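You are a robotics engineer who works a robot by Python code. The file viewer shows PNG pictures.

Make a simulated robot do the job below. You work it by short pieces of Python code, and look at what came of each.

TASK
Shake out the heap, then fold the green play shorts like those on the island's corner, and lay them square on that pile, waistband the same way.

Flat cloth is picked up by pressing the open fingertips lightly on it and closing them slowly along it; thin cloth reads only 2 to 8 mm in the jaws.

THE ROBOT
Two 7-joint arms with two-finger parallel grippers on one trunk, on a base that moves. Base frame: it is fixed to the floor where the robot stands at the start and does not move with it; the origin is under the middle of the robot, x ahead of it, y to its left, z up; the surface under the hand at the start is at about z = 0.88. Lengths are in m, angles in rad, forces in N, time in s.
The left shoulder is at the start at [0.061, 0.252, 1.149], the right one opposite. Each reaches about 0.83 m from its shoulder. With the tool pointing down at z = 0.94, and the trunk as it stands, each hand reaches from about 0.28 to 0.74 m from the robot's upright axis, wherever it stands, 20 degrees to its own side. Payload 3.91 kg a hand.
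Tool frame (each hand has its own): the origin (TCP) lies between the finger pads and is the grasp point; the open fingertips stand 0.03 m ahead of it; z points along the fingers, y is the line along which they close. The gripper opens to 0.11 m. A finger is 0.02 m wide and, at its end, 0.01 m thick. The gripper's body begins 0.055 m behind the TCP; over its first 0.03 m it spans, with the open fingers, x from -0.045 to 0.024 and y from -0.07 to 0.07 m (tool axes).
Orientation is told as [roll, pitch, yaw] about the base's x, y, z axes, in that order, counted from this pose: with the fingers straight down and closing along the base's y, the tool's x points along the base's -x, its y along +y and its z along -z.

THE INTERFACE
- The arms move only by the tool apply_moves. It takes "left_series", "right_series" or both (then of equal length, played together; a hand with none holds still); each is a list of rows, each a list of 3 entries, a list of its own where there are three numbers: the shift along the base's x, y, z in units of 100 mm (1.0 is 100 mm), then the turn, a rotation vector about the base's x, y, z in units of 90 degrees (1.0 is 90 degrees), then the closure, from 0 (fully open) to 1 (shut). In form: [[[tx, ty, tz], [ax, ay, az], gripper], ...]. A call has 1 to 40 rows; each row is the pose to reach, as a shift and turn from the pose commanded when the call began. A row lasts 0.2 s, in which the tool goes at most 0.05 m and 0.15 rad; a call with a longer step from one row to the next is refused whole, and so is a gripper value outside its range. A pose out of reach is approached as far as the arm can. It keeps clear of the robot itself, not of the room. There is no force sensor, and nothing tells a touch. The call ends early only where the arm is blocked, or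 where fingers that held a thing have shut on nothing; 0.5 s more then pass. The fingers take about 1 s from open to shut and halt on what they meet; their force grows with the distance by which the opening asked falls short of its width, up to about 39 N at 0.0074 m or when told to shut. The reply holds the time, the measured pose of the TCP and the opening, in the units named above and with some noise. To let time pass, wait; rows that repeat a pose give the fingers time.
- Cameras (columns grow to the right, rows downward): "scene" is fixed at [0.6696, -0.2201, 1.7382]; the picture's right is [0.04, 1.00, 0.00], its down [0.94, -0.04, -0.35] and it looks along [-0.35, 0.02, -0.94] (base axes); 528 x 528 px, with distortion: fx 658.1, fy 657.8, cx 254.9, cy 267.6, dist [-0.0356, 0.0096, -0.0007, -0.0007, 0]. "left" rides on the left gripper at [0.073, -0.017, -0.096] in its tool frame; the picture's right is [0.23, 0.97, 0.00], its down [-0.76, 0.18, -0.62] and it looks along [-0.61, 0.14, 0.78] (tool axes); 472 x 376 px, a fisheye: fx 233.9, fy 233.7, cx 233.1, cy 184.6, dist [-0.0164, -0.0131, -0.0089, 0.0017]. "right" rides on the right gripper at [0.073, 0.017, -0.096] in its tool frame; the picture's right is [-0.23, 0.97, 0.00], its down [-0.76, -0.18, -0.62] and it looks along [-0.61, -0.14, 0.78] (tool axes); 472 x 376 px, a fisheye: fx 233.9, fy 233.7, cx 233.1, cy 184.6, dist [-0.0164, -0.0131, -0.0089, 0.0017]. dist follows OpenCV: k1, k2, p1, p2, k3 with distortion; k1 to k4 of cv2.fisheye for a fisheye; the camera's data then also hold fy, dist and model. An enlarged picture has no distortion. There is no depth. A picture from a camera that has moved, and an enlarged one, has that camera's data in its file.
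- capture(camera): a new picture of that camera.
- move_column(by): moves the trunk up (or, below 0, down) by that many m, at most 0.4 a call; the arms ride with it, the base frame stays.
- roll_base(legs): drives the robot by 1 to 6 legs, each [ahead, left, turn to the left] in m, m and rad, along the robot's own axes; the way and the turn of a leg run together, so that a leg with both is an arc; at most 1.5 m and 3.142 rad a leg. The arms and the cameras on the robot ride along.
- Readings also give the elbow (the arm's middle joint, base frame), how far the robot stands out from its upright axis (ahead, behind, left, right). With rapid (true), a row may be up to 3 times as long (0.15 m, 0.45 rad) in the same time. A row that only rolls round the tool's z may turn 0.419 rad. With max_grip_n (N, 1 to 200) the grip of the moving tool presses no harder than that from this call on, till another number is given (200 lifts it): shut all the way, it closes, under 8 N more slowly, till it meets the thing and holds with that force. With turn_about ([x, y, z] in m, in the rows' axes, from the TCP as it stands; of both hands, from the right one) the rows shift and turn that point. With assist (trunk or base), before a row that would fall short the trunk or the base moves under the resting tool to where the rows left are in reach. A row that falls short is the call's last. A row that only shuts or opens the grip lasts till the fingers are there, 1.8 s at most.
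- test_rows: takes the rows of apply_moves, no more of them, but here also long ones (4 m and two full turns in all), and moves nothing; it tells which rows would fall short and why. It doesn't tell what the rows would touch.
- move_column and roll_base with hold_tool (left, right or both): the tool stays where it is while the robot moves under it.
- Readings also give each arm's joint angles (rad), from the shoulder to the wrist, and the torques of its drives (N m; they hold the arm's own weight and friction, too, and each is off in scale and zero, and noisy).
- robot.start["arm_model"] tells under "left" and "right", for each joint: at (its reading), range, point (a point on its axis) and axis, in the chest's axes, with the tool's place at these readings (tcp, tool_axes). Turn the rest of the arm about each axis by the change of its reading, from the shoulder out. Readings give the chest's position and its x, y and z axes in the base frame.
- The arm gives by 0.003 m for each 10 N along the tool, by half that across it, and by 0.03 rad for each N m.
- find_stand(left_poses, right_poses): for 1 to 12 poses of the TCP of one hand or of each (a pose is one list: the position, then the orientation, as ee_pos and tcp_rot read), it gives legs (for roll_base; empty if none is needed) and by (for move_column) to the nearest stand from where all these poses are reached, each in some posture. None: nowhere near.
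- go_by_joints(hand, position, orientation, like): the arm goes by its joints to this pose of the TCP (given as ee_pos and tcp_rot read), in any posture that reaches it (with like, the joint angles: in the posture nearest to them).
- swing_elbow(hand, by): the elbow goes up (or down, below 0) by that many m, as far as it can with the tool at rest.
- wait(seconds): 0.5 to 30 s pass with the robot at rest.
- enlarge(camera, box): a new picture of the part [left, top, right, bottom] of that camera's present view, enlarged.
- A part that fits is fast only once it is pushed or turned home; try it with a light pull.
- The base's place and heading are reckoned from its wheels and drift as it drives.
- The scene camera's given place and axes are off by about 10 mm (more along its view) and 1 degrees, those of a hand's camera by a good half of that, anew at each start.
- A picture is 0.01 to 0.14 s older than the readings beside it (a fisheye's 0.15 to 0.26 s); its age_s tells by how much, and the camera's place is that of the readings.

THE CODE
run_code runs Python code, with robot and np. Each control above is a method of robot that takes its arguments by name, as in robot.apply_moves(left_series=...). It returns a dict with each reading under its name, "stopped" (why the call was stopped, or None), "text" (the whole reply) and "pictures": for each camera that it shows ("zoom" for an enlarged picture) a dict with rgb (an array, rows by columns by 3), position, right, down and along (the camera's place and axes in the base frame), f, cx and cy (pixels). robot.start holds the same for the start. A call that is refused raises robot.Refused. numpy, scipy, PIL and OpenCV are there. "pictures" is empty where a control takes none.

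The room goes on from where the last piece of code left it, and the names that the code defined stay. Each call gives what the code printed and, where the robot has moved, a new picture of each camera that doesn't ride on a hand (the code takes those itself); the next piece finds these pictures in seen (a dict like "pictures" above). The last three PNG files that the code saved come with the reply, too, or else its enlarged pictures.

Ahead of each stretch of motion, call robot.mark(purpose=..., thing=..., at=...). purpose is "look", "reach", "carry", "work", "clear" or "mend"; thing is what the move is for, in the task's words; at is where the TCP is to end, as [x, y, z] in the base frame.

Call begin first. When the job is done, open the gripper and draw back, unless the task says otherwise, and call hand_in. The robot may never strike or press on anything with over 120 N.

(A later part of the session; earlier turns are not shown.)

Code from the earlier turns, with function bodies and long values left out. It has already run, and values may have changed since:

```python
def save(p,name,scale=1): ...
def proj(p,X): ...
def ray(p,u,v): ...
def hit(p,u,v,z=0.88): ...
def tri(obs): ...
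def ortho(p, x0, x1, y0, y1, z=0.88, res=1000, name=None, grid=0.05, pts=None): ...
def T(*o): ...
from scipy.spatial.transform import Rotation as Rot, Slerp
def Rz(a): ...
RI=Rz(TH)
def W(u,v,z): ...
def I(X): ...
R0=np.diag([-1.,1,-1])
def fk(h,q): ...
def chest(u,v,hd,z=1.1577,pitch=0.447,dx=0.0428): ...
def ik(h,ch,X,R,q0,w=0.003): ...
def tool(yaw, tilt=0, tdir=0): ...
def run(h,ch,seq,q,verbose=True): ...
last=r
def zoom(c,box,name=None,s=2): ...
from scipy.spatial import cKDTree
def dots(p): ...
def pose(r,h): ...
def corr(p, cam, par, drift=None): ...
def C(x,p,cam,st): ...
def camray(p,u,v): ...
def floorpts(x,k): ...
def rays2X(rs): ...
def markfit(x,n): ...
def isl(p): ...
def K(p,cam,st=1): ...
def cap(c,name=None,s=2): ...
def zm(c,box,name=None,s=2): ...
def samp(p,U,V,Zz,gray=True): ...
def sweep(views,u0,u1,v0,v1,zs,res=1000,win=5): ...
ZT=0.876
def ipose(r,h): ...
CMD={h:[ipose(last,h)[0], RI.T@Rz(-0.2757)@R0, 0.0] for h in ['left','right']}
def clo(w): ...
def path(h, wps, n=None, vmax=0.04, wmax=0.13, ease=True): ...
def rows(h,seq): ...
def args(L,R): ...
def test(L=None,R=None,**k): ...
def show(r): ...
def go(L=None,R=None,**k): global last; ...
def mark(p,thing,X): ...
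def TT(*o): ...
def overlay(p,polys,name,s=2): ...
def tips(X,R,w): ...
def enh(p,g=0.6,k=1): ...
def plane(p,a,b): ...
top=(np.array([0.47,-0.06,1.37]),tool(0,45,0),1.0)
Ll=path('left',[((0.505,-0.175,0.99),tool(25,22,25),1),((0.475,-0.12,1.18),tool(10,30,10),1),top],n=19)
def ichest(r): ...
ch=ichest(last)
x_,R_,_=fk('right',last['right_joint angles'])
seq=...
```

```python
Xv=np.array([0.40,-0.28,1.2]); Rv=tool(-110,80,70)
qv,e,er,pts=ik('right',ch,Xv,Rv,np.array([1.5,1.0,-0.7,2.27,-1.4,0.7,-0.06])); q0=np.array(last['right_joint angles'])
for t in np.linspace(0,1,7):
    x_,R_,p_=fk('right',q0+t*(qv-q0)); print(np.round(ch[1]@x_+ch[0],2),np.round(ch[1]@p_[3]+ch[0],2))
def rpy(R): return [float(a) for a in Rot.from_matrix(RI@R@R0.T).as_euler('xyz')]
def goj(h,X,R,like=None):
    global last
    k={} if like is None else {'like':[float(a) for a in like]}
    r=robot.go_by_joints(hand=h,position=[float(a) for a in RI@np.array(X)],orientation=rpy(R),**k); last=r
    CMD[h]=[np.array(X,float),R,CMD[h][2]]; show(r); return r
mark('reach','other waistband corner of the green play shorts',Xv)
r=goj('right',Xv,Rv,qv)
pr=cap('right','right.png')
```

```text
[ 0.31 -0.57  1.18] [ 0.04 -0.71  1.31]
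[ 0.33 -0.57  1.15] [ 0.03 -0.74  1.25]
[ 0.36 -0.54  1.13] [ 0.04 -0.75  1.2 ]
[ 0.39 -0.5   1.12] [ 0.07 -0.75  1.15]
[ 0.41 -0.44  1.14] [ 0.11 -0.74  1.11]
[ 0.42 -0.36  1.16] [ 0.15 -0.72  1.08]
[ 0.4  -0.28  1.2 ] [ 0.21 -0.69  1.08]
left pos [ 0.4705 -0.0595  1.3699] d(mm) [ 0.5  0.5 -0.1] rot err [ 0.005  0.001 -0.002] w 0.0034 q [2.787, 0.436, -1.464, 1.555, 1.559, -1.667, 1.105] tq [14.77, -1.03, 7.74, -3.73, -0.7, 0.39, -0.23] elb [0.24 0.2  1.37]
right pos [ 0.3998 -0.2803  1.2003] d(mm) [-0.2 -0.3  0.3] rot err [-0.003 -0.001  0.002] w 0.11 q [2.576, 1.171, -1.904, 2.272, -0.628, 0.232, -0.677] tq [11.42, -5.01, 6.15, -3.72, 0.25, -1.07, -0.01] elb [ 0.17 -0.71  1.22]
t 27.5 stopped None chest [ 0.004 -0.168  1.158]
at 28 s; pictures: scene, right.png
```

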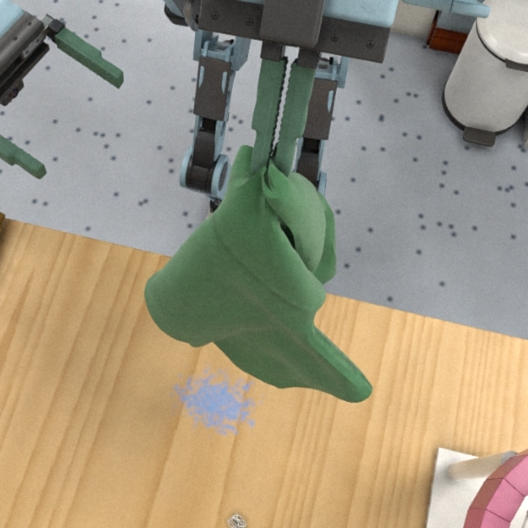

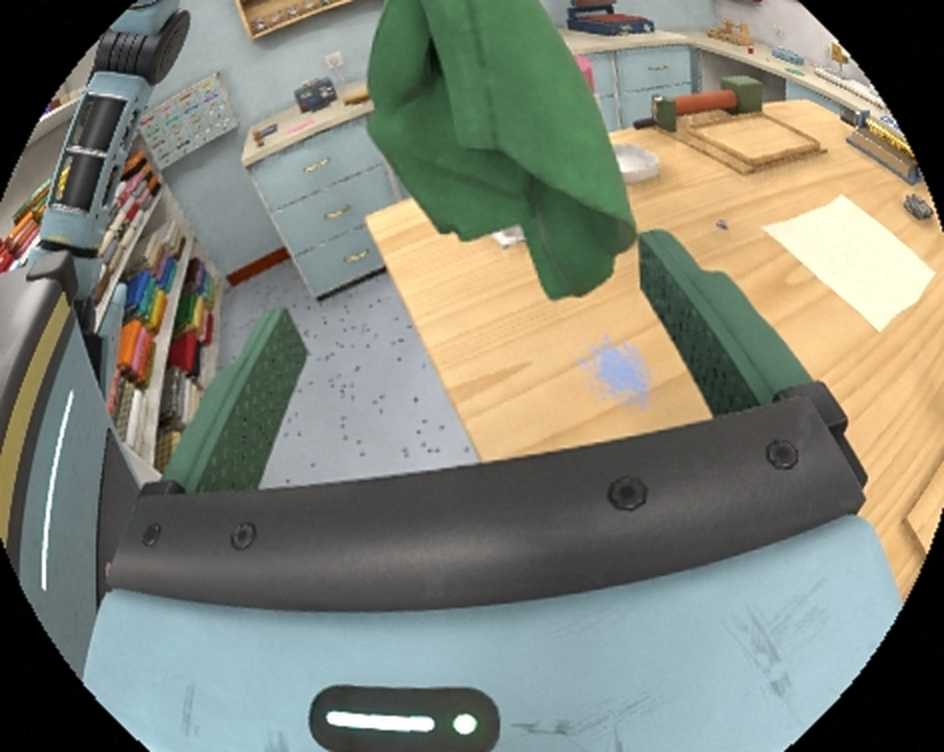

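```python
zr=zm('right',[170,0,330,160],'z1.png'); zs=zm('scene',[130,130,400,410],'z2.png'); zl=zm('left',[140,0,340,160],'z3.png')
```

```text
at 28 s; pictures: z1.png, z2.png, z3.png
```

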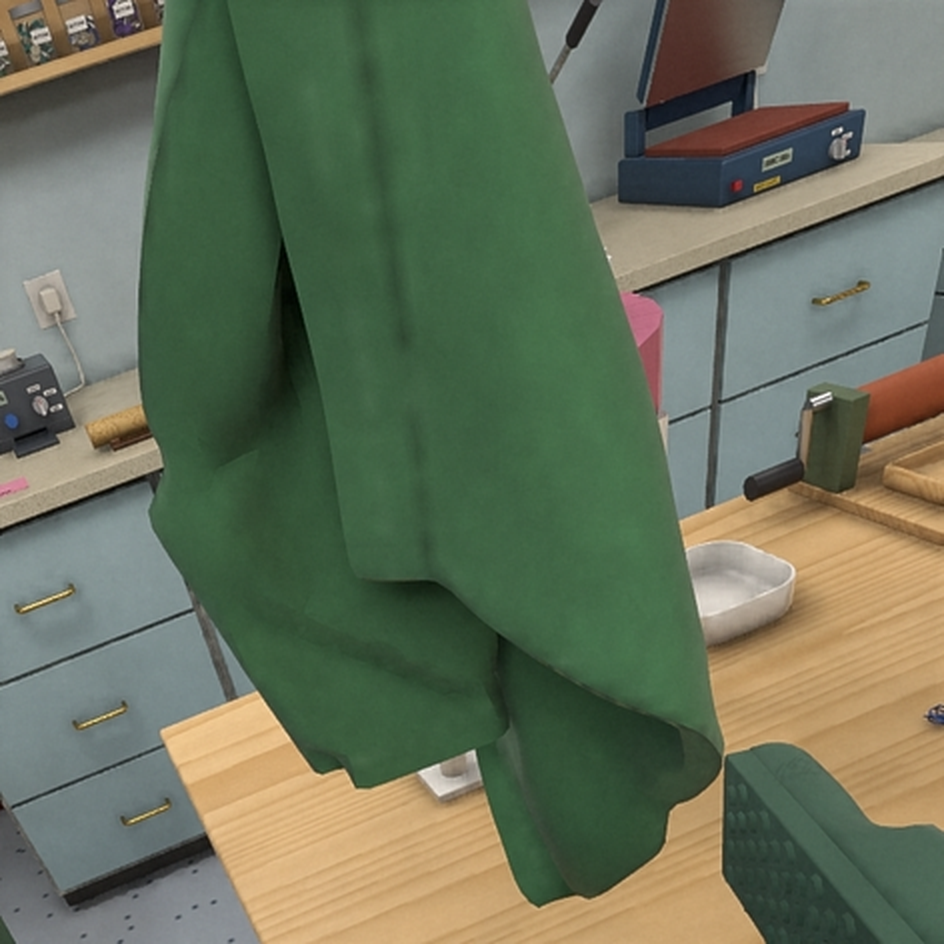

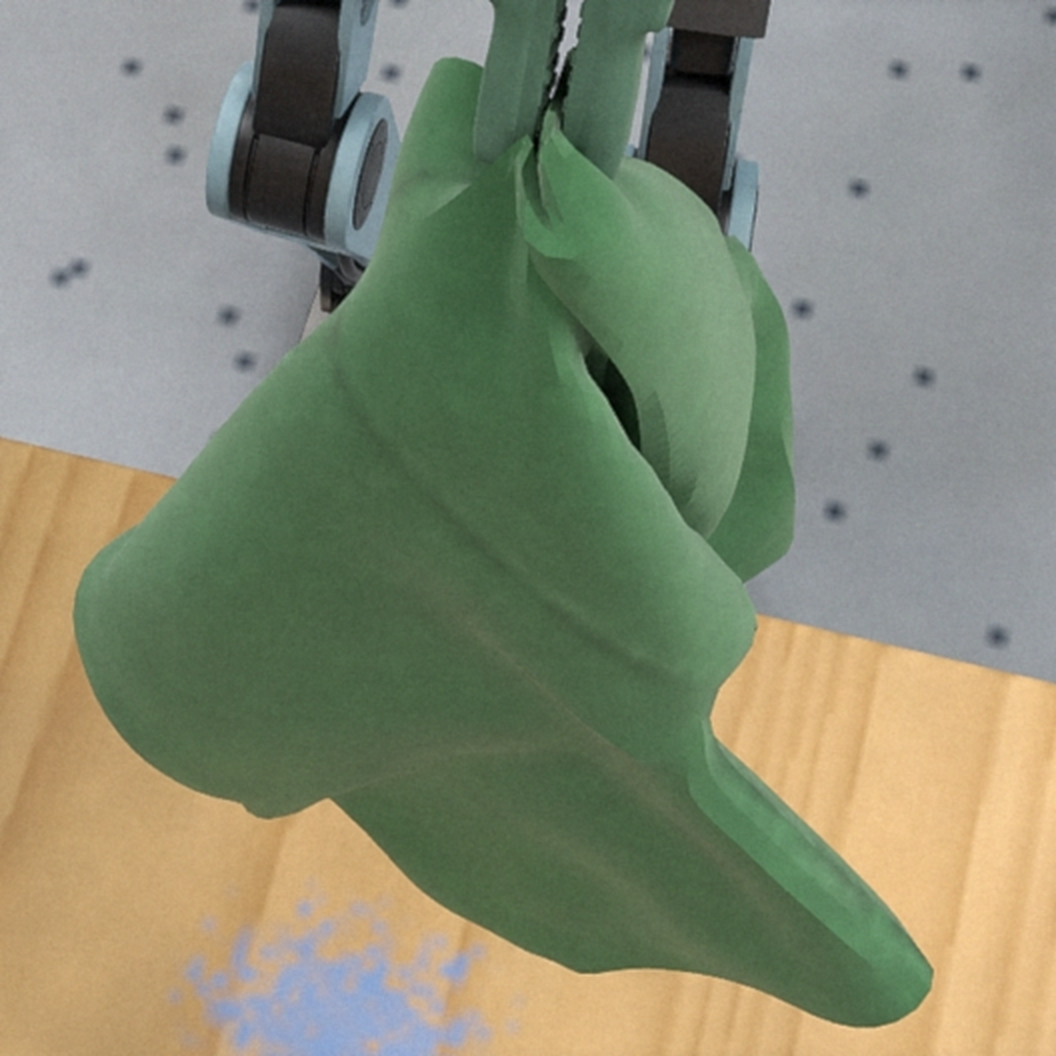

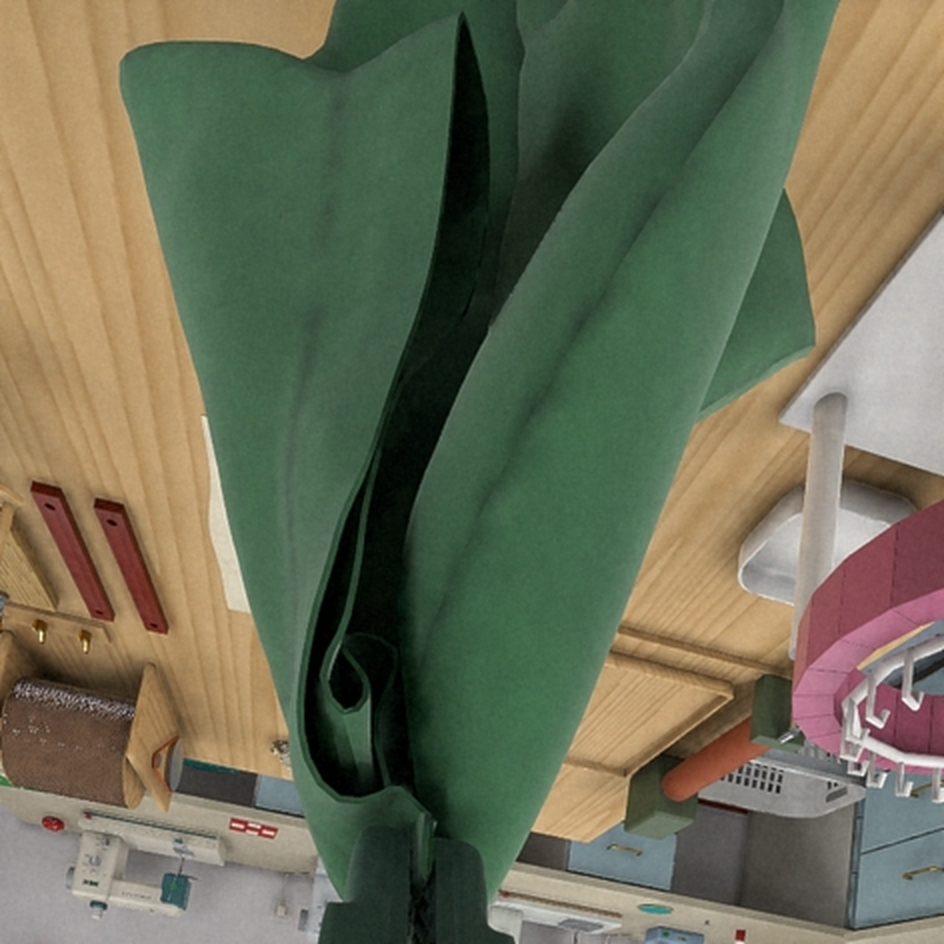

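```python
print('B',TT((zr,355,577),(zl,462,12),(zs,445,60)))
print('B2',TT((zr,355,577),(zl,462,12)))
print('seam end',TT((zr,435,582),(zl,345,70)))
print('hip',TT((zr,720,760),(zl,122,65),(zs,78,600)))
def cross_curve(p1,pt,p2,poly):
    d=ray(p1,pt[0]/2,pt[1]/2); ts=np.arange(0.08,0.7,0.0005); Xs=p1['position']+ts[:,None]*d; uv=proj(p2,Xs)*2
    poly=np.array(poly,float); dense=np.concatenate([np.linspace(a,b,100) for a,b in zip(poly,poly[1:])])
    dd,_=cKDTree(dense).query(uv); i=dd.argmin(); return np.round(Xs[i],4),round(dd[i],1)
edge=[(462,12),(450,100),(438,230),(405,350),(360,480),(310,620)]
for pt in [(342,500),(322,380),(282,230),(230,0)]: print('top edge',cross_curve(zr,pt,zl,edge))
seam=[(345,70),(332,150),(322,300),(295,420),(285,540)]
for pt in [(420,480),(403,330),(380,160),(360,0)]: print('seam',cross_curve(zr,pt,zl,seam))
print('other leg',TT((zr,150,515),(zs,660,165)))
for u,v in [(715,640),(935,715)]: print(hit(zr,u/2,v/2,ZT))
for u,v in [(763,228),(840,196),(935,273),(880,330),(720,224),(630,165),(660,115)]: print(np.round(hit(pr,u/2,v/2,ZT),3))
```

```text
B (array([ 0.4418, -0.0974,  1.2044]), [array([-56.6, -40.8]), array([-48., -81.]), array([-10. ,  75.1])])
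B2 (array([ 0.4748, -0.08  ,  1.1682]), [array([ 3.1, -3.9]), array([  2. , -10.9])])
seam end (array([ 0.491 , -0.1038,  1.1682]), [array([ 3.2, -4.2]), array([ 1.2, -9.4])])
hip (array([ 0.5361, -0.1723,  1.1242]), [array([-4.7, -6.3]), array([ -1.1, -11.4]), array([-7.8,  6.6])])
top edge (array([ 0.4739, -0.0792,  1.188 ]), np.float64(0.9))
top edge (array([ 0.4761, -0.0775,  1.2169]), np.float64(0.7))
top edge (array([ 0.4738, -0.0785,  1.2486]), np.float64(1.3))
top edge (array([ 0.4721, -0.0832,  1.286 ]), np.float64(1.0))
seam (array([ 0.4896, -0.1024,  1.1932]), np.float64(0.9))
seam (array([ 0.4925, -0.0993,  1.2256]), np.float64(0.3))
seam (array([ 0.4929, -0.0998,  1.2566]), np.float64(1.0))
seam (array([ 0.4947, -0.0976,  1.2802]), np.float64(0.2))
other leg (array([ 0.4184, -0.0469,  1.196 ]), [array([-8.6, -1.9]), array([-4.5,  9.6])])
[0.8570066  0.23673831 0.876     ]
[0.89707329 0.05050716 0.876     ]
[0.96  0.007 0.876]
[ 1.232e+00 -1.000e-03  8.760e-01]
[ 1.237 -0.256  0.876]
[ 0.952 -0.248  0.876]
[0.899 0.052 0.876]
[0.905 0.294 0.876]
[1.154 0.478 0.876]
at 28 s; pictures: none, as the robot has not moved
```

```python
hd=-8
RB=tool(180+hd,82,hd); XB=np.array([0.472,-0.088,1.187])
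preB=XB-RB[:,2]*0.055+np.array([0,-0.008,0])
Rr=path('right',[((0.395,-0.17,1.2),tool(180+25,81,25),clo(0.07)),(preB,RB,clo(0.05))]); print(len(Rr))
t=test(R=Rr+[(XB,RB,clo(0.05))])
if 'every row' in t['text']:
    mark('reach','other waistband corner of the green play shorts',XB)
    r=go(R=Rr); pr=cap('right','right.png'); zr=zm('right',[150,0,330,180],'z1.png'); zl=zm('left',[140,0,340,160],'z3.png')
```

```text
13
every row is in reach
left pos [ 0.4705 -0.0597  1.3699] d(mm) [ 0.5  0.3 -0.1] rot err [ 0.005  0.001 -0.002] w 0.0034 q [2.787, 0.436, -1.464, 1.555, 1.559, -1.667, 1.105] tq [14.25, -1.02, 7.31, -3.73, -0.7, 0.39, -0.21] elb [0.24 0.2  1.37]
right pos [ 0.4183 -0.0887  1.1948] d(mm) [ 0.3 -0.3  0.1] rot err [ 0.    -0.002 -0.002] w 0.0512 q [2.599, -0.126, -1.74, 1.909, 0.824, -1.941, -1.091] tq [13.97, 4.57, 5.43, -5.12, -0.79, -0.9, -0.07] elb [ 0.3  -0.35  1.32]
t 32.6 stopped None chest [ 0.004 -0.168  1.157]
["right joints allow a turn about the tool's z of: [4.189, -1.745]"]
at 33 s; pictures: scene, right.png, z1.png, z3.png
```

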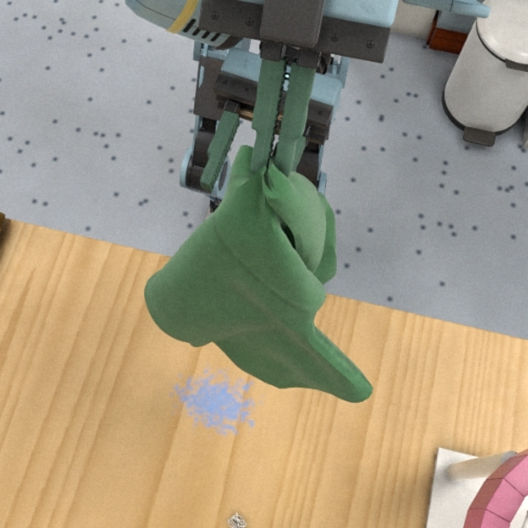

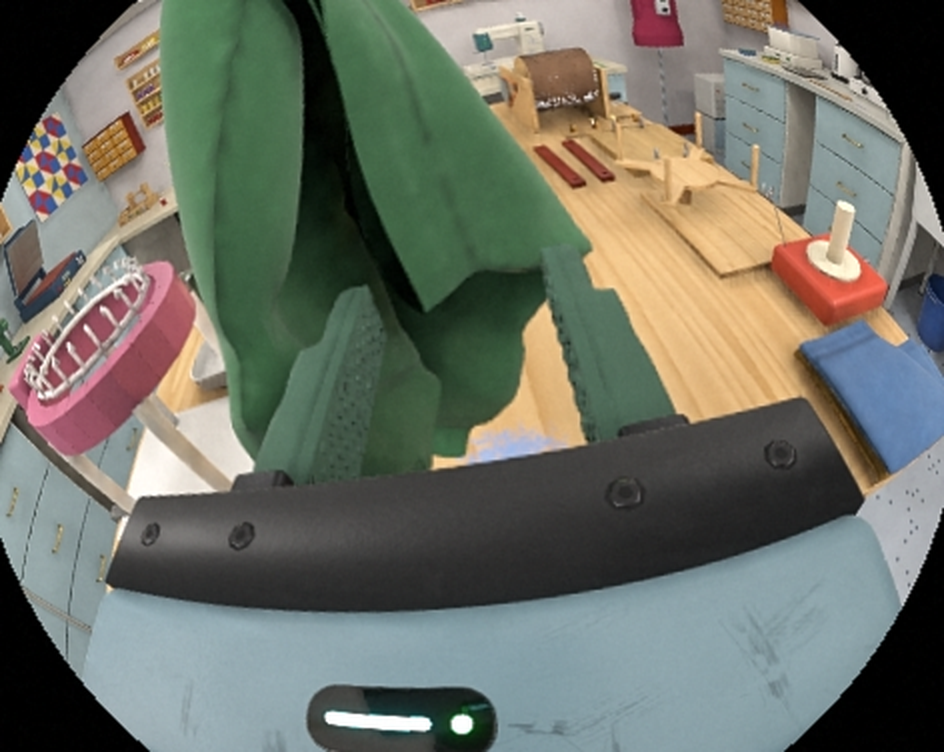

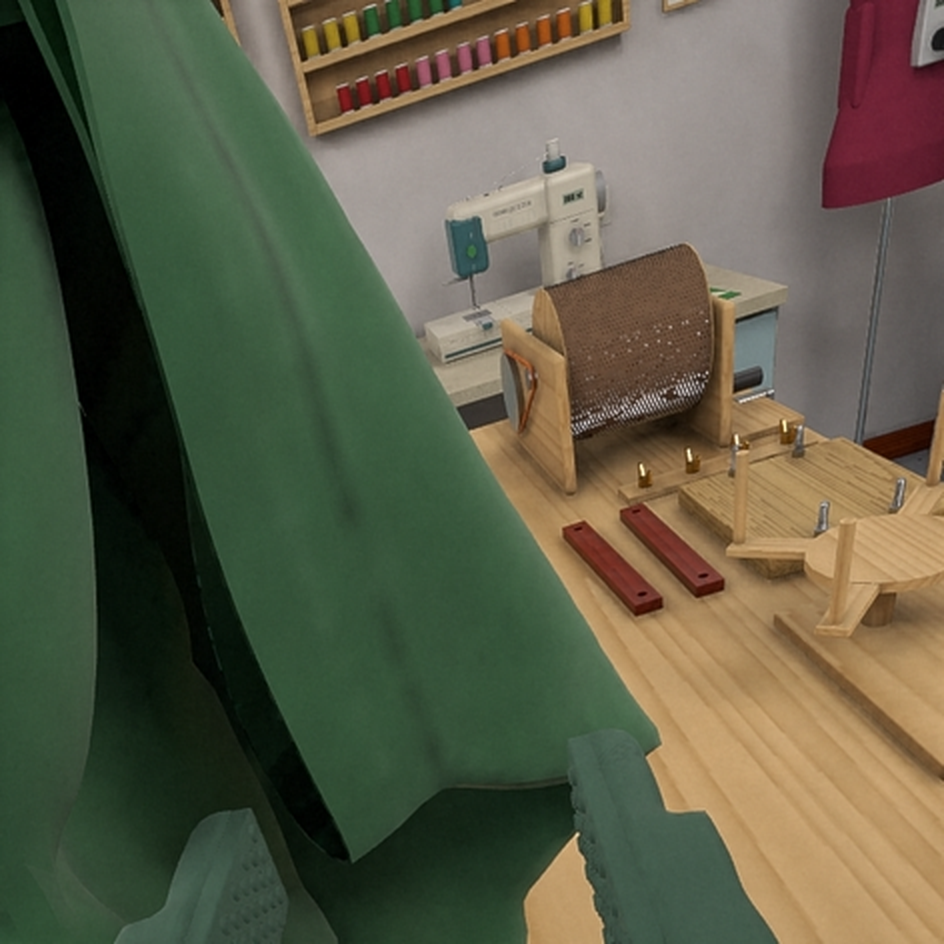

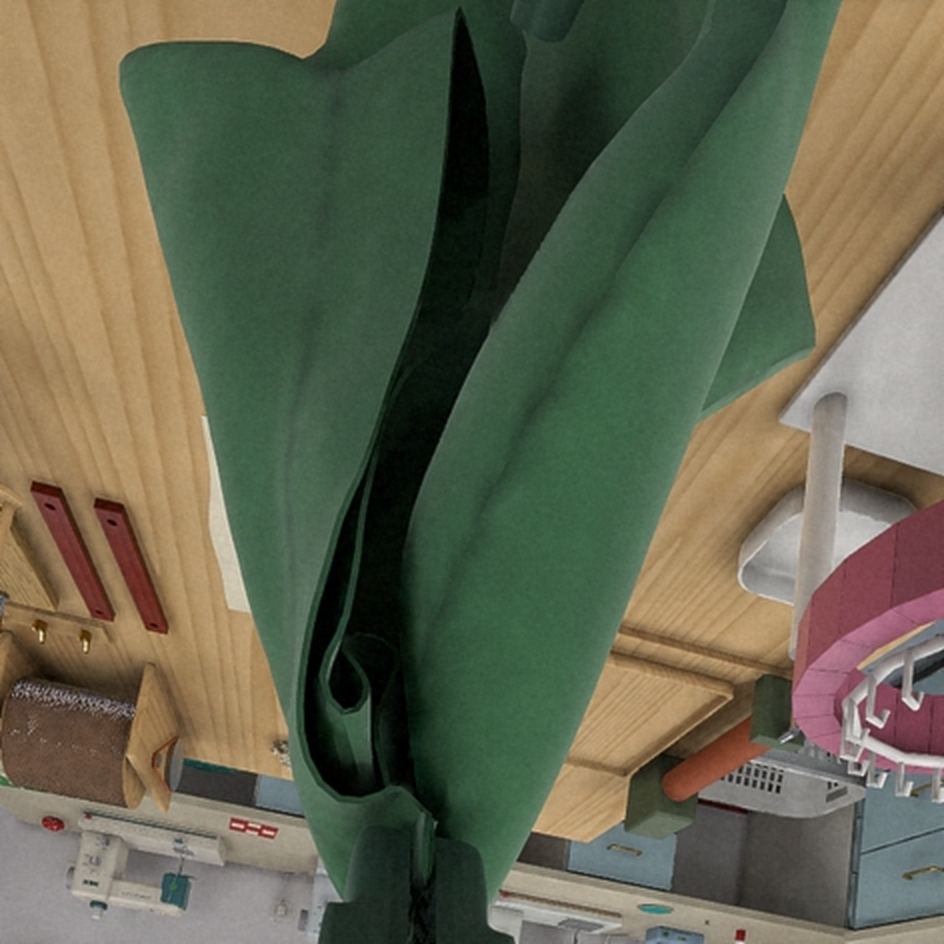

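```python
print('B',TT((zr,350,862),(zl,460,8))); print('seam end',TT((zr,442,788),(zl,335,70)))
print(hit(zr,350/2,862/2,1.168),hit(zr,442/2,788/2,1.168))
XB=np.array([0.472,-0.087,1.187])
overlay(pr,[(t,'red') for t in tips(XB,RB,0.05)],'right.png')
def tseq(h,seq,**k):
    s=[(np.array(a,float),b,c) for a,b,c in seq]
    return test(**{'L' if h=='left' else 'R':s},**k)
g=[(XB,RB,1)]
tseq('right',g+[((0.47,-0.18,1.22),tool(-140,75,40),1),((0.48,-0.26,1.31),tool(-95,65,80),1),((0.48,-0.27,1.33),tool(-90,40,30),1),((0.62,-0.29,1.2),tool(-90,35,0),1),((0.37,-0.29,0.91),tool(-90,35,0),1)])
tseq('right',g+[((0.47,-0.18,1.22),tool(-160,65,10),1),((0.48,-0.27,1.33),tool(-120,45,10),1),((0.62,-0.29,1.2),tool(-110,35,0),1),((0.37,-0.29,0.91),tool(-110,35,0),1)]);
```

```text
B (array([ 0.4788, -0.078 ,  1.1646]), [array([ 5.5, -3.8]), array([ 6.8, -1.2])])
seam end (array([ 0.4972, -0.1031,  1.1635]), [array([ 7.6, -4.6]), array([ 8.8, -0.1])])
[ 0.47278266 -0.07604511  1.168     ] [ 0.4887068  -0.09890625  1.168     ]
right hand would fall short: row 3, 4, 5, 6 (row 3: joint 7 at its end (1 is at the shoulder); short by 0.055 m and 0.332 rad; another posture of the arm reaches the last pose; with assist the robot looks for a place from which the rows are in reach)
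right hand would fall short: row 4, 5 (row 4: joint 7 at its end (1 is at the shoulder); short by 0.174 m and 0.279 rad; another posture of the arm reaches the last pose; with assist the robot looks for a place from which the rows are in reach)
at 33 s; pictures: scene, right.png
```

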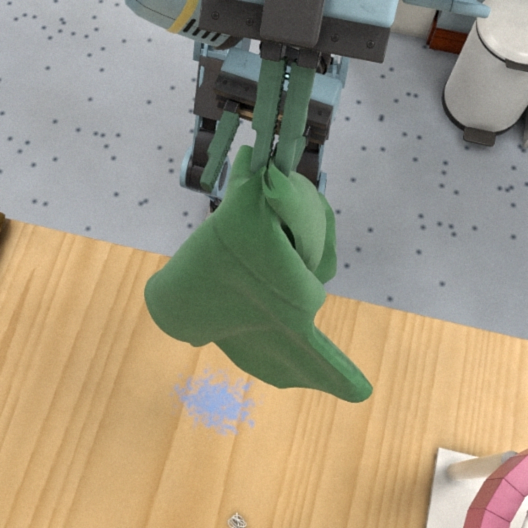

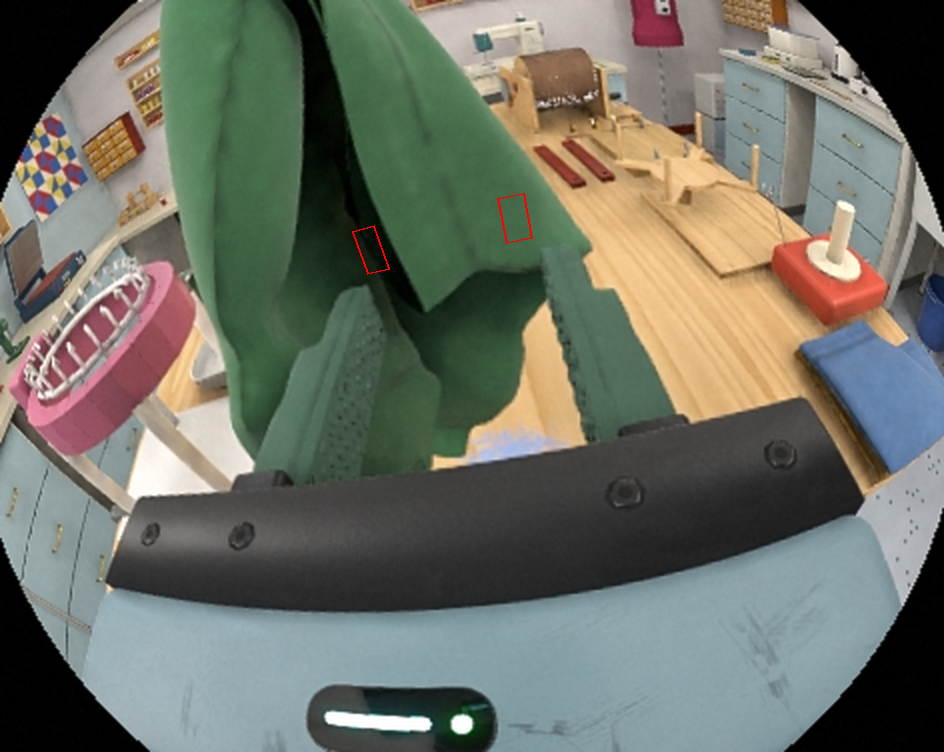

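```python
RB2=tool(hd,82,hd); X0=CMD['right'][0]
XB=np.array([0.474,-0.086,1.185])
roll=[(X0,RB@Rz(a),clo(0.05)) for a in np.linspace(0,np.pi,10)[1:]]
print(np.round(roll[-1][1]-RB2,3).max())
g=roll+[(XB,RB2,1)]
tseq('right',g+[((0.47,-0.18,1.22),tool(30,65,20),1),((0.48,-0.28,1.33),tool(90,45,10),1),((0.62,-0.29,1.2),tool(90,35,0),1),((0.37,-0.29,0.91),tool(90,45,0),1)]);
```

```text
0.0
right hand would fall short: row 10, 11 (row 10: the arm would meet the robot's body; short by 0.01 m and 1.065 rad; another posture of the arm reaches the last pose; with assist the robot looks for a place from which the rows are in reach)
at 33 s; pictures: scene
```

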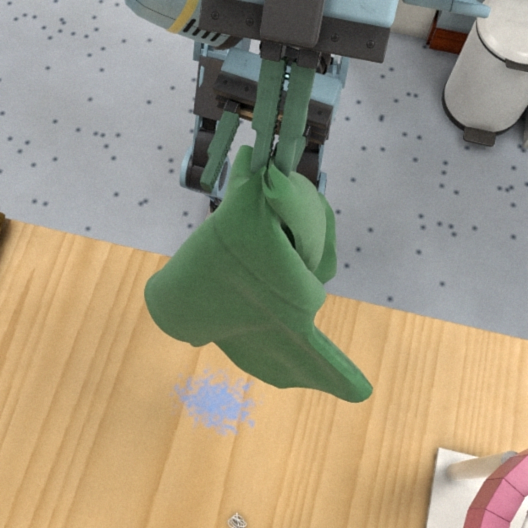

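```python
def rows(h,seq):
    X0,Rc,_=CMD[h]; out=[]; prev=np.zeros(3)
    for X,R,g in seq:
        rv=RI@Rot.from_matrix(R@Rc.T).as_rotvec(); n=np.linalg.norm(rv)
        if n>1e-6:
            alt=rv*(1-2*np.pi/n)
            if np.linalg.norm(alt-prev)<np.linalg.norm(rv-prev): rv=alt
        prev=rv
        out.append([[float(a) for a in RI@(np.array(X)-X0)*10],[float(a) for a in rv/(np.pi/2)],float(np.clip(g,0,1))])
    return out
print(np.round([r_[1] for r_ in rows('right',g)],2)[-3:])
tseq('right',g)
tseq('right',g+[((0.47,-0.18,1.22),tool(30,65,20),1),((0.48,-0.28,1.33),tool(90,45,10),1),((0.62,-0.29,1.2),tool(90,35,0),1),((0.37,-0.29,0.91),tool(90,45,0),1)]);
```

```text
[[ 1.6  -0.73 -0.25]
 [ 1.8  -0.82 -0.28]
 [ 1.8  -0.82 -0.28]]
every row is in reach
every row is in reach
at 33 s; pictures: scene
```

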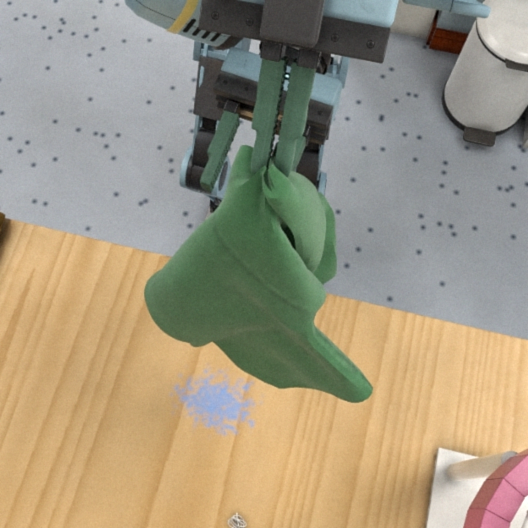

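```python
mark('reach','other waistband corner of the green play shorts',XB)
Rr=roll+[(X0+(XB-X0)*t,RB2,clo(0.05)) for t in (0.25,0.6,0.88,1)]
r=go(R=Rr); pr=cap('right','right.png'); zl=zm('left',[140,0,340,160],'z3.png')
```

```text
left pos [ 0.4705 -0.0594  1.37  ] d(mm) [0.5 0.6 0. ] rot err [ 0.005  0.001 -0.   ] w 0.0034 q [2.786, 0.436, -1.464, 1.557, 1.559, -1.665, 1.107] tq [15.07, -1.49, 7.43, -3.3, -0.71, 0.44, -0.23] elb [0.24 0.2  1.37]
right pos [ 0.4741 -0.0863  1.1855] d(mm) [ 0.1 -0.3  0.5] rot err [-0.002  0.002 -0.001] w 0.0512 q [2.564, -0.11, -1.827, 1.778, 0.752, -1.791, 2.0] tq [14.62, 4.0, 5.15, -5.3, -0.98, -0.56, -0.06] elb [ 0.31 -0.35  1.31]
t 36.4 stopped None chest [ 0.004 -0.168  1.158]
["right joints allow a turn about the tool's z of: [1.396, -1.222]"]
at 38 s; pictures: scene, right.png, z3.png
```

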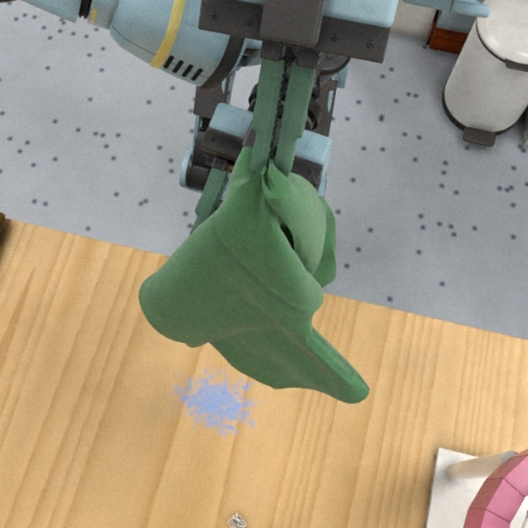

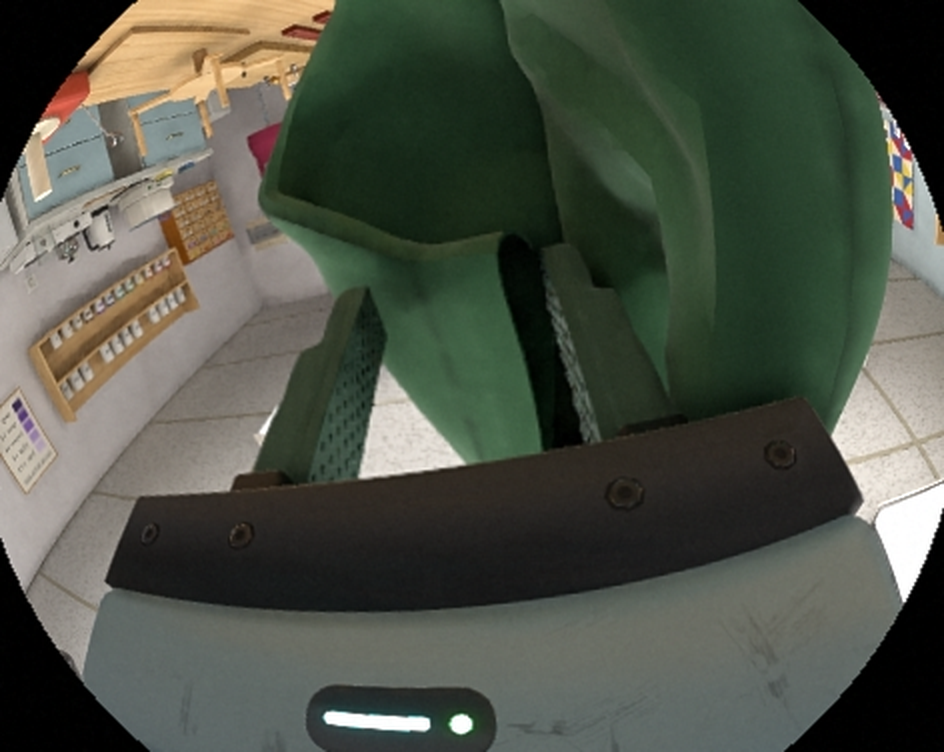

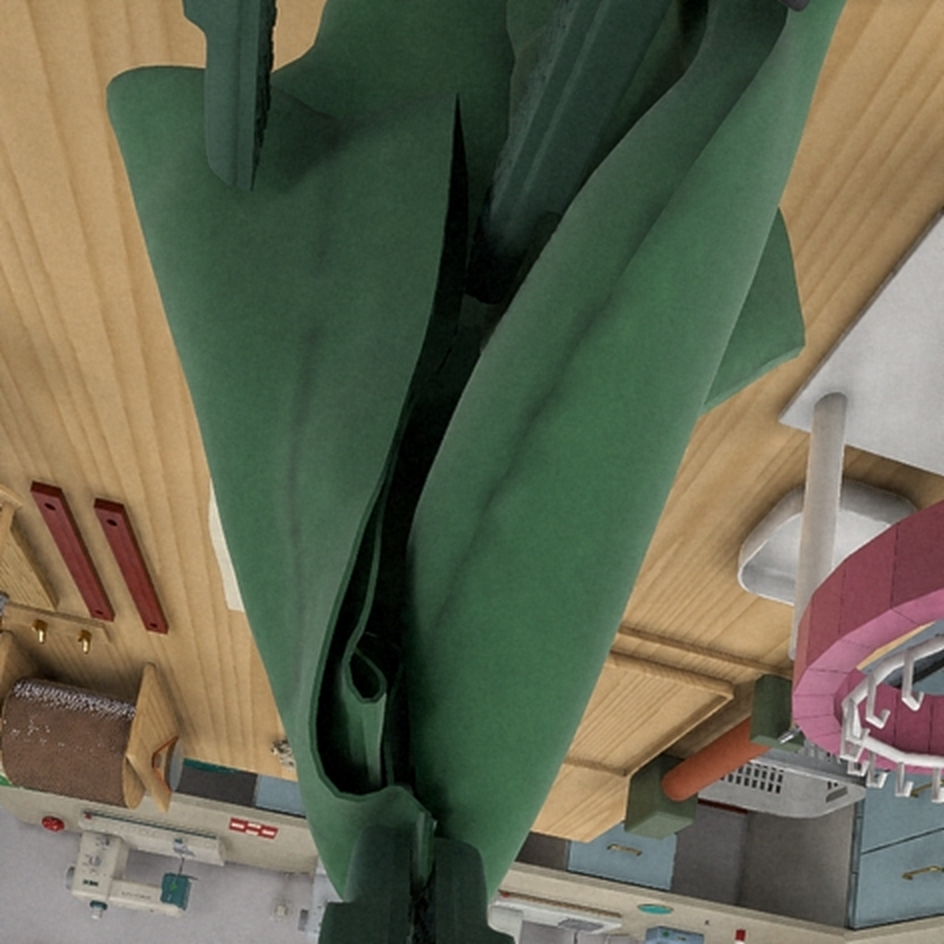

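```python
side=np.array([np.sin(np.radians(hd)),-np.cos(np.radians(hd)),0])
Rr=[(XB+side*0.010*t,RB2,clo(0.05*(1-t))) for t in (0.25,0.5,0.75,1.0)]; Rr.append(Rr[-1])
r=go(R=Rr); pr=cap('right','right.png'); zl=zm('left',[140,0,340,160],'z3.png')
```

```text
left pos [ 0.4705 -0.0595  1.37  ] d(mm) [0.5 0.5 0. ] rot err [ 0.005  0.001 -0.002] w 0.0034 q [2.787, 0.436, -1.463, 1.555, 1.559, -1.667, 1.105] tq [14.13, -1.62, 7.47, -3.71, -0.73, 0.38, -0.24] elb [0.24 0.2  1.37]
right pos [ 0.4726 -0.0965  1.1848] d(mm) [-0.1 -0.6 -0.2] rot err [-0.001  0.002 -0.   ] w 0.0022 q [2.58, -0.084, -1.836, 1.819, 0.761, -1.789, 2.016] tq [15.49, 4.15, 5.28, -5.02, -0.94, -0.77, 0.01] elb [ 0.31 -0.36  1.32]
t 39.6 stopped None chest [ 0.004 -0.168  1.158]
["right joints allow a turn about the tool's z of: [1.396, -1.745]"]
at 41 s; pictures: scene, right.png, z3.png
```

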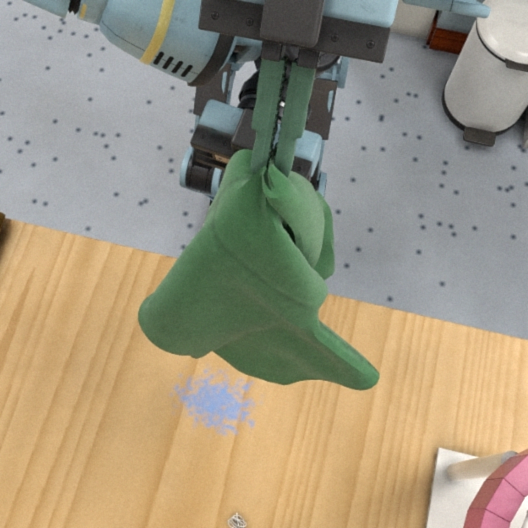

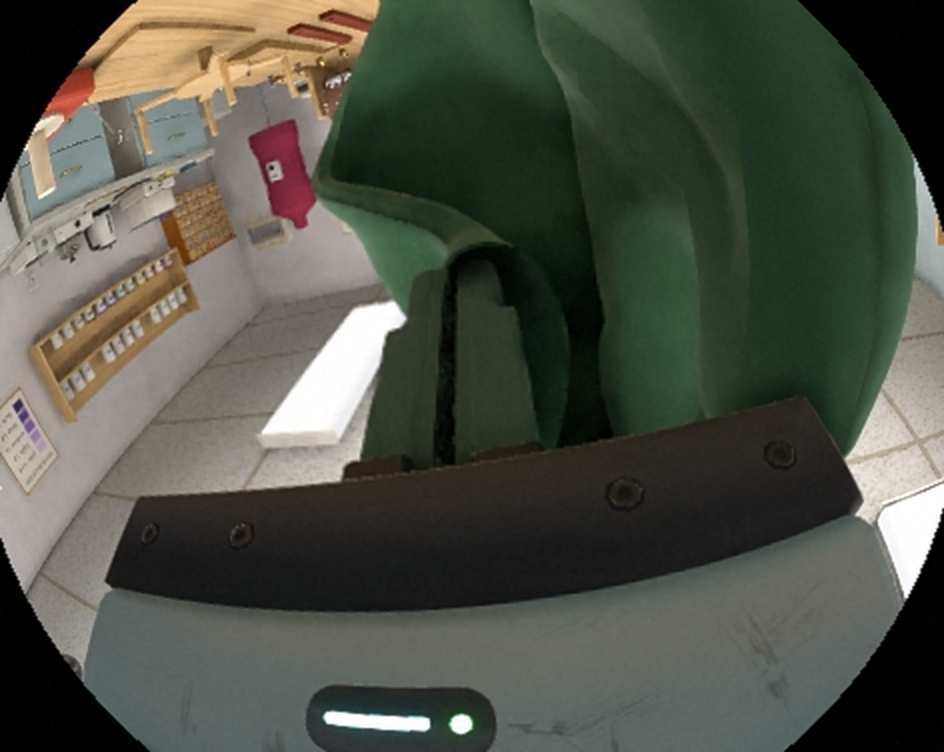

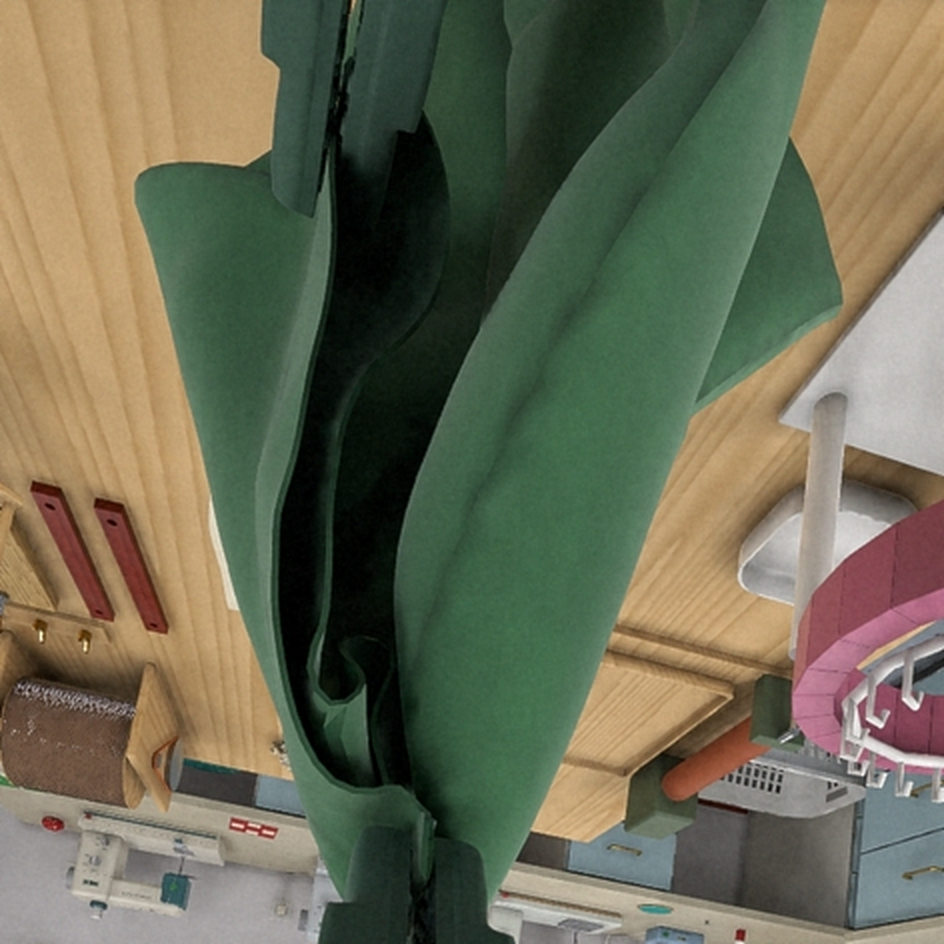

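```python
XR=np.array([0.47,-0.26,1.33]); XL=np.array([0.47,-0.07,1.33])
Rr=path('right',[((0.472,-0.20,1.215),tool(0,70,0)@Rz(-np.radians(40)),1),(XR,tool(90,45,0),1)],n=18)
Ll=path('left',[(XL,tool(0,45,0),1)],n=18)
def tipof(s): return s[0]+s[1][:,2]*0.025
print(np.round([np.linalg.norm(tipof(a)-tipof(b)) for a,b in zip(Ll,Rr)],3))
print(np.round((tool(0,70,0)@Rz(-np.radians(40)))[:,0],2),np.round(tool(90,45,0)[:,0],2))
t=test(L=Ll,R=Rr)
if 'every row' in t['text']:
    mark('work','heap: spread the waistband to shake it out',XR)
    r=go(L=Ll,R=Rr); pr=cap('right','right.png'); pl=cap('left','left.png'); zs=zm('scene',[0,80,400,480],'z1.png')
```

```text
[0.176 0.177 0.179 0.18  0.182 0.184 0.186 0.187 0.187 0.187 0.187 0.186
 0.186 0.186 0.187 0.188 0.189 0.19 ]
[-0.26 -0.64 -0.72] [-0. -1. -0.]
every row is in reach
left pos [ 0.47   -0.0704  1.3302] d(mm) [-0.  -0.4  0.2] rot err [ 0.001 -0.005 -0.006] w 0.0034 q [2.735, 0.456, -1.482, 1.681, 1.515, -1.623, 1.208] tq [13.75, 0.8, 6.72, -3.78, -1.09, -0.44, -0.16] elb [0.25 0.21 1.36]
right pos [ 0.4697 -0.2592  1.3297] d(mm) [-0.3  0.8 -0.3] rot err [-0.003  0.003  0.005] w 0.0022 q [2.714, 0.459, -1.449, 1.686, 1.501, -1.669, -0.349] tq [15.22, 0.63, 4.88, -6.61, -0.98, -0.9, -0.09] elb [ 0.26 -0.54  1.35]
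t 45.7 stopped None chest [ 0.004 -0.168  1.158]
["left joints allow a turn about the tool's z of: [4.189, -1.745]", "right joints allow a turn about the tool's z of: [3.316, -2.618]"]
at 47 s; pictures: scene, right.png, left.png, z1.png
```

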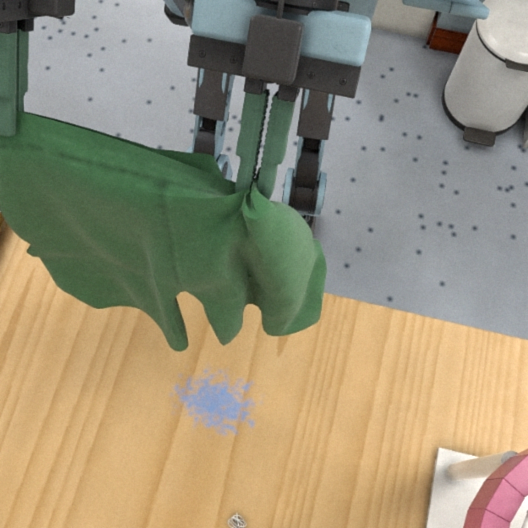

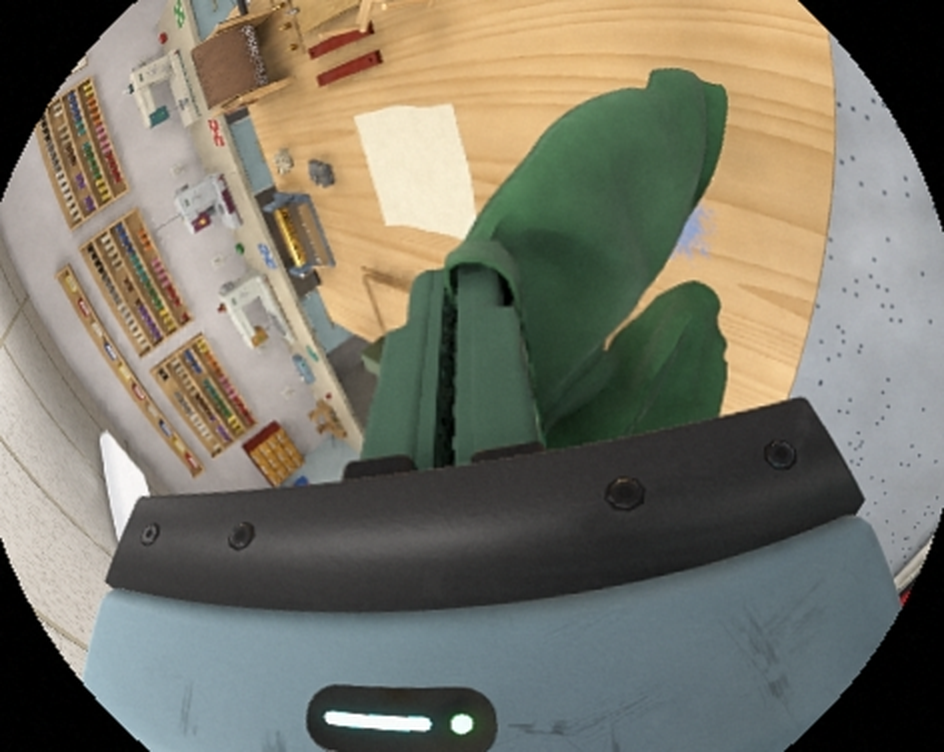

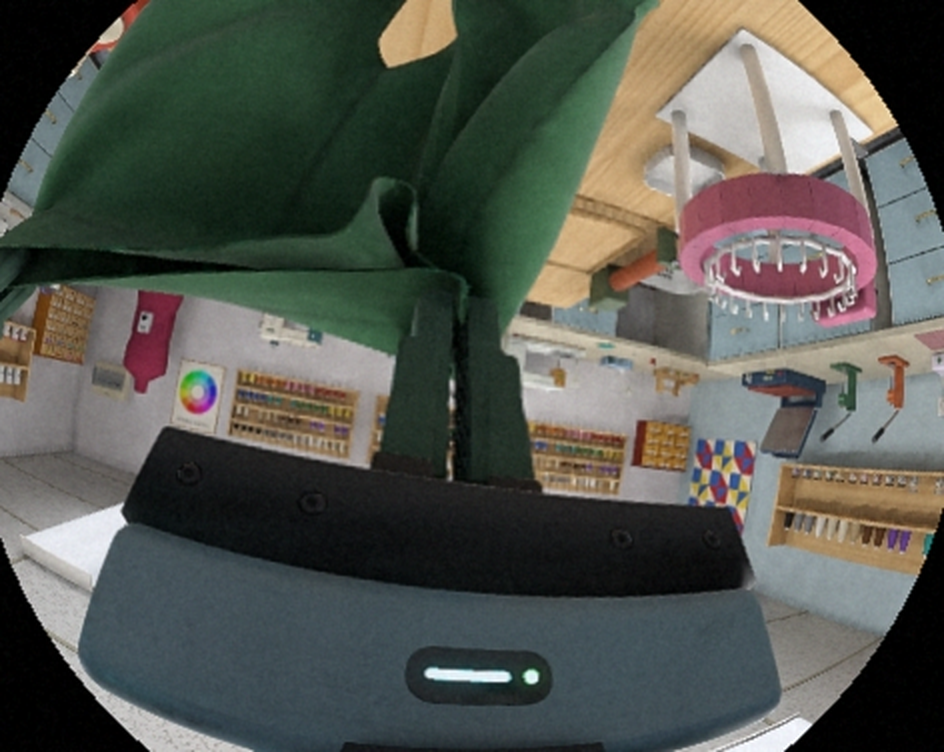

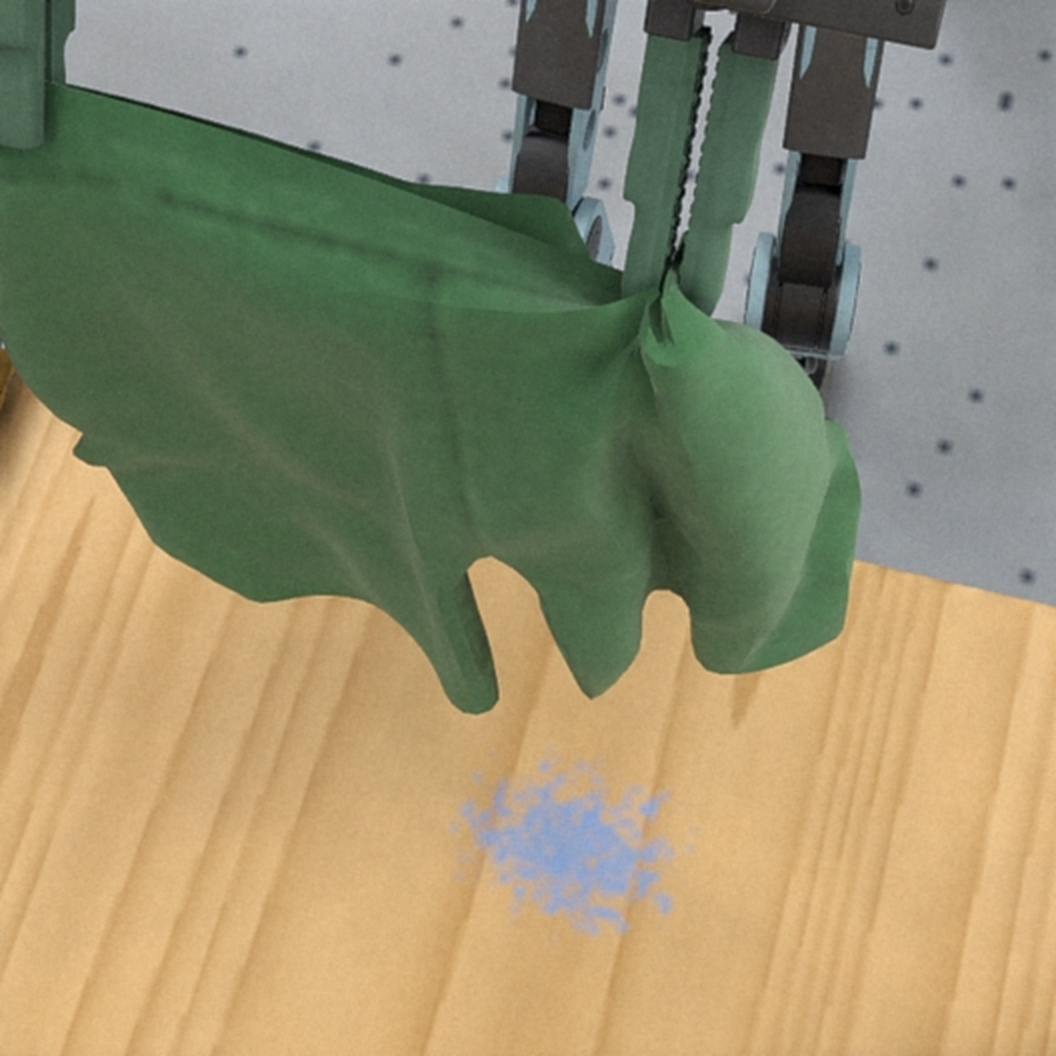

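```python
XR=np.array([0.51,-0.20,1.42]); RR=tool(80,55,-10)
XL1=np.array([0.50,-0.11,1.27]); RL1=tool(-10,60,-10)
XL2=np.array([0.425,-0.125,1.19]); RL2=tool(-25,82,-25)
Rr=path('right',[(XR,RR,1)],n=10); Ll=path('left',[(XL1,RL1,1)],n=10)
print(np.round([np.linalg.norm(tipof(a)-tipof(b)) for a,b in zip(Ll,Rr)],3))
sv=CMD['left']; CMD['left']=[XL1,RL1,1]
L2=[(XL1,RL1,clo(0.03))]; CMD['left']=[XL1,RL1,clo(0.03)]
L2+=path('left',[((0.455,-0.10,1.255),tool(-18,72,-18),clo(0.05)),(XL2,RL2,clo(0.055))],n=8); CMD['left']=sv
t=test(L=Ll+L2,R=Rr)
if 'every row' in t['text']:
    mark('mend','waistband corner of the green play shorts: grip it anew',XL2)
    r=go(L=Ll+L2,R=Rr); robot.wait(seconds=1.0); pr=cap('right','right.png'); pl=cap('left','left.png'); zs=zm('scene',[0,80,400,480],'z1.png')
```

```text
[0.187 0.178 0.169 0.162 0.158 0.158 0.16  0.165 0.171 0.173]
every row is in reach
left pos [ 0.4252 -0.1247  1.1897] d(mm) [ 0.2  0.3 -0.3] rot err [ 0.004 -0.004 -0.002] w 0.0533 q [2.382, 0.634, -1.656, 2.44, 0.4, -1.309, 1.669] tq [13.94, -2.25, 8.34, -1.86, -0.79, 0.0, -0.22] elb [0.28 0.26 1.25]
right pos [ 0.5099 -0.1999  1.4197] d(mm) [-0.1  0.1 -0.3] rot err [0.004 0.001 0.004] w 0.0022 q [2.827, 0.131, -1.506, 1.208, 1.353, -1.693, -0.393] tq [15.59, 2.82, 4.48, -5.61, -0.96, 0.25, 0.01] elb [ 0.25 -0.43  1.39]
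t 51.7 stopped None chest [ 0.004 -0.168  1.158]
["left joints allow a turn about the tool's z of: [5.236, -2.967]", "right joints allow a turn about the tool's z of: [3.491, -2.618]"]
at 56 s; pictures: scene, right.png, left.png, z1.png
```

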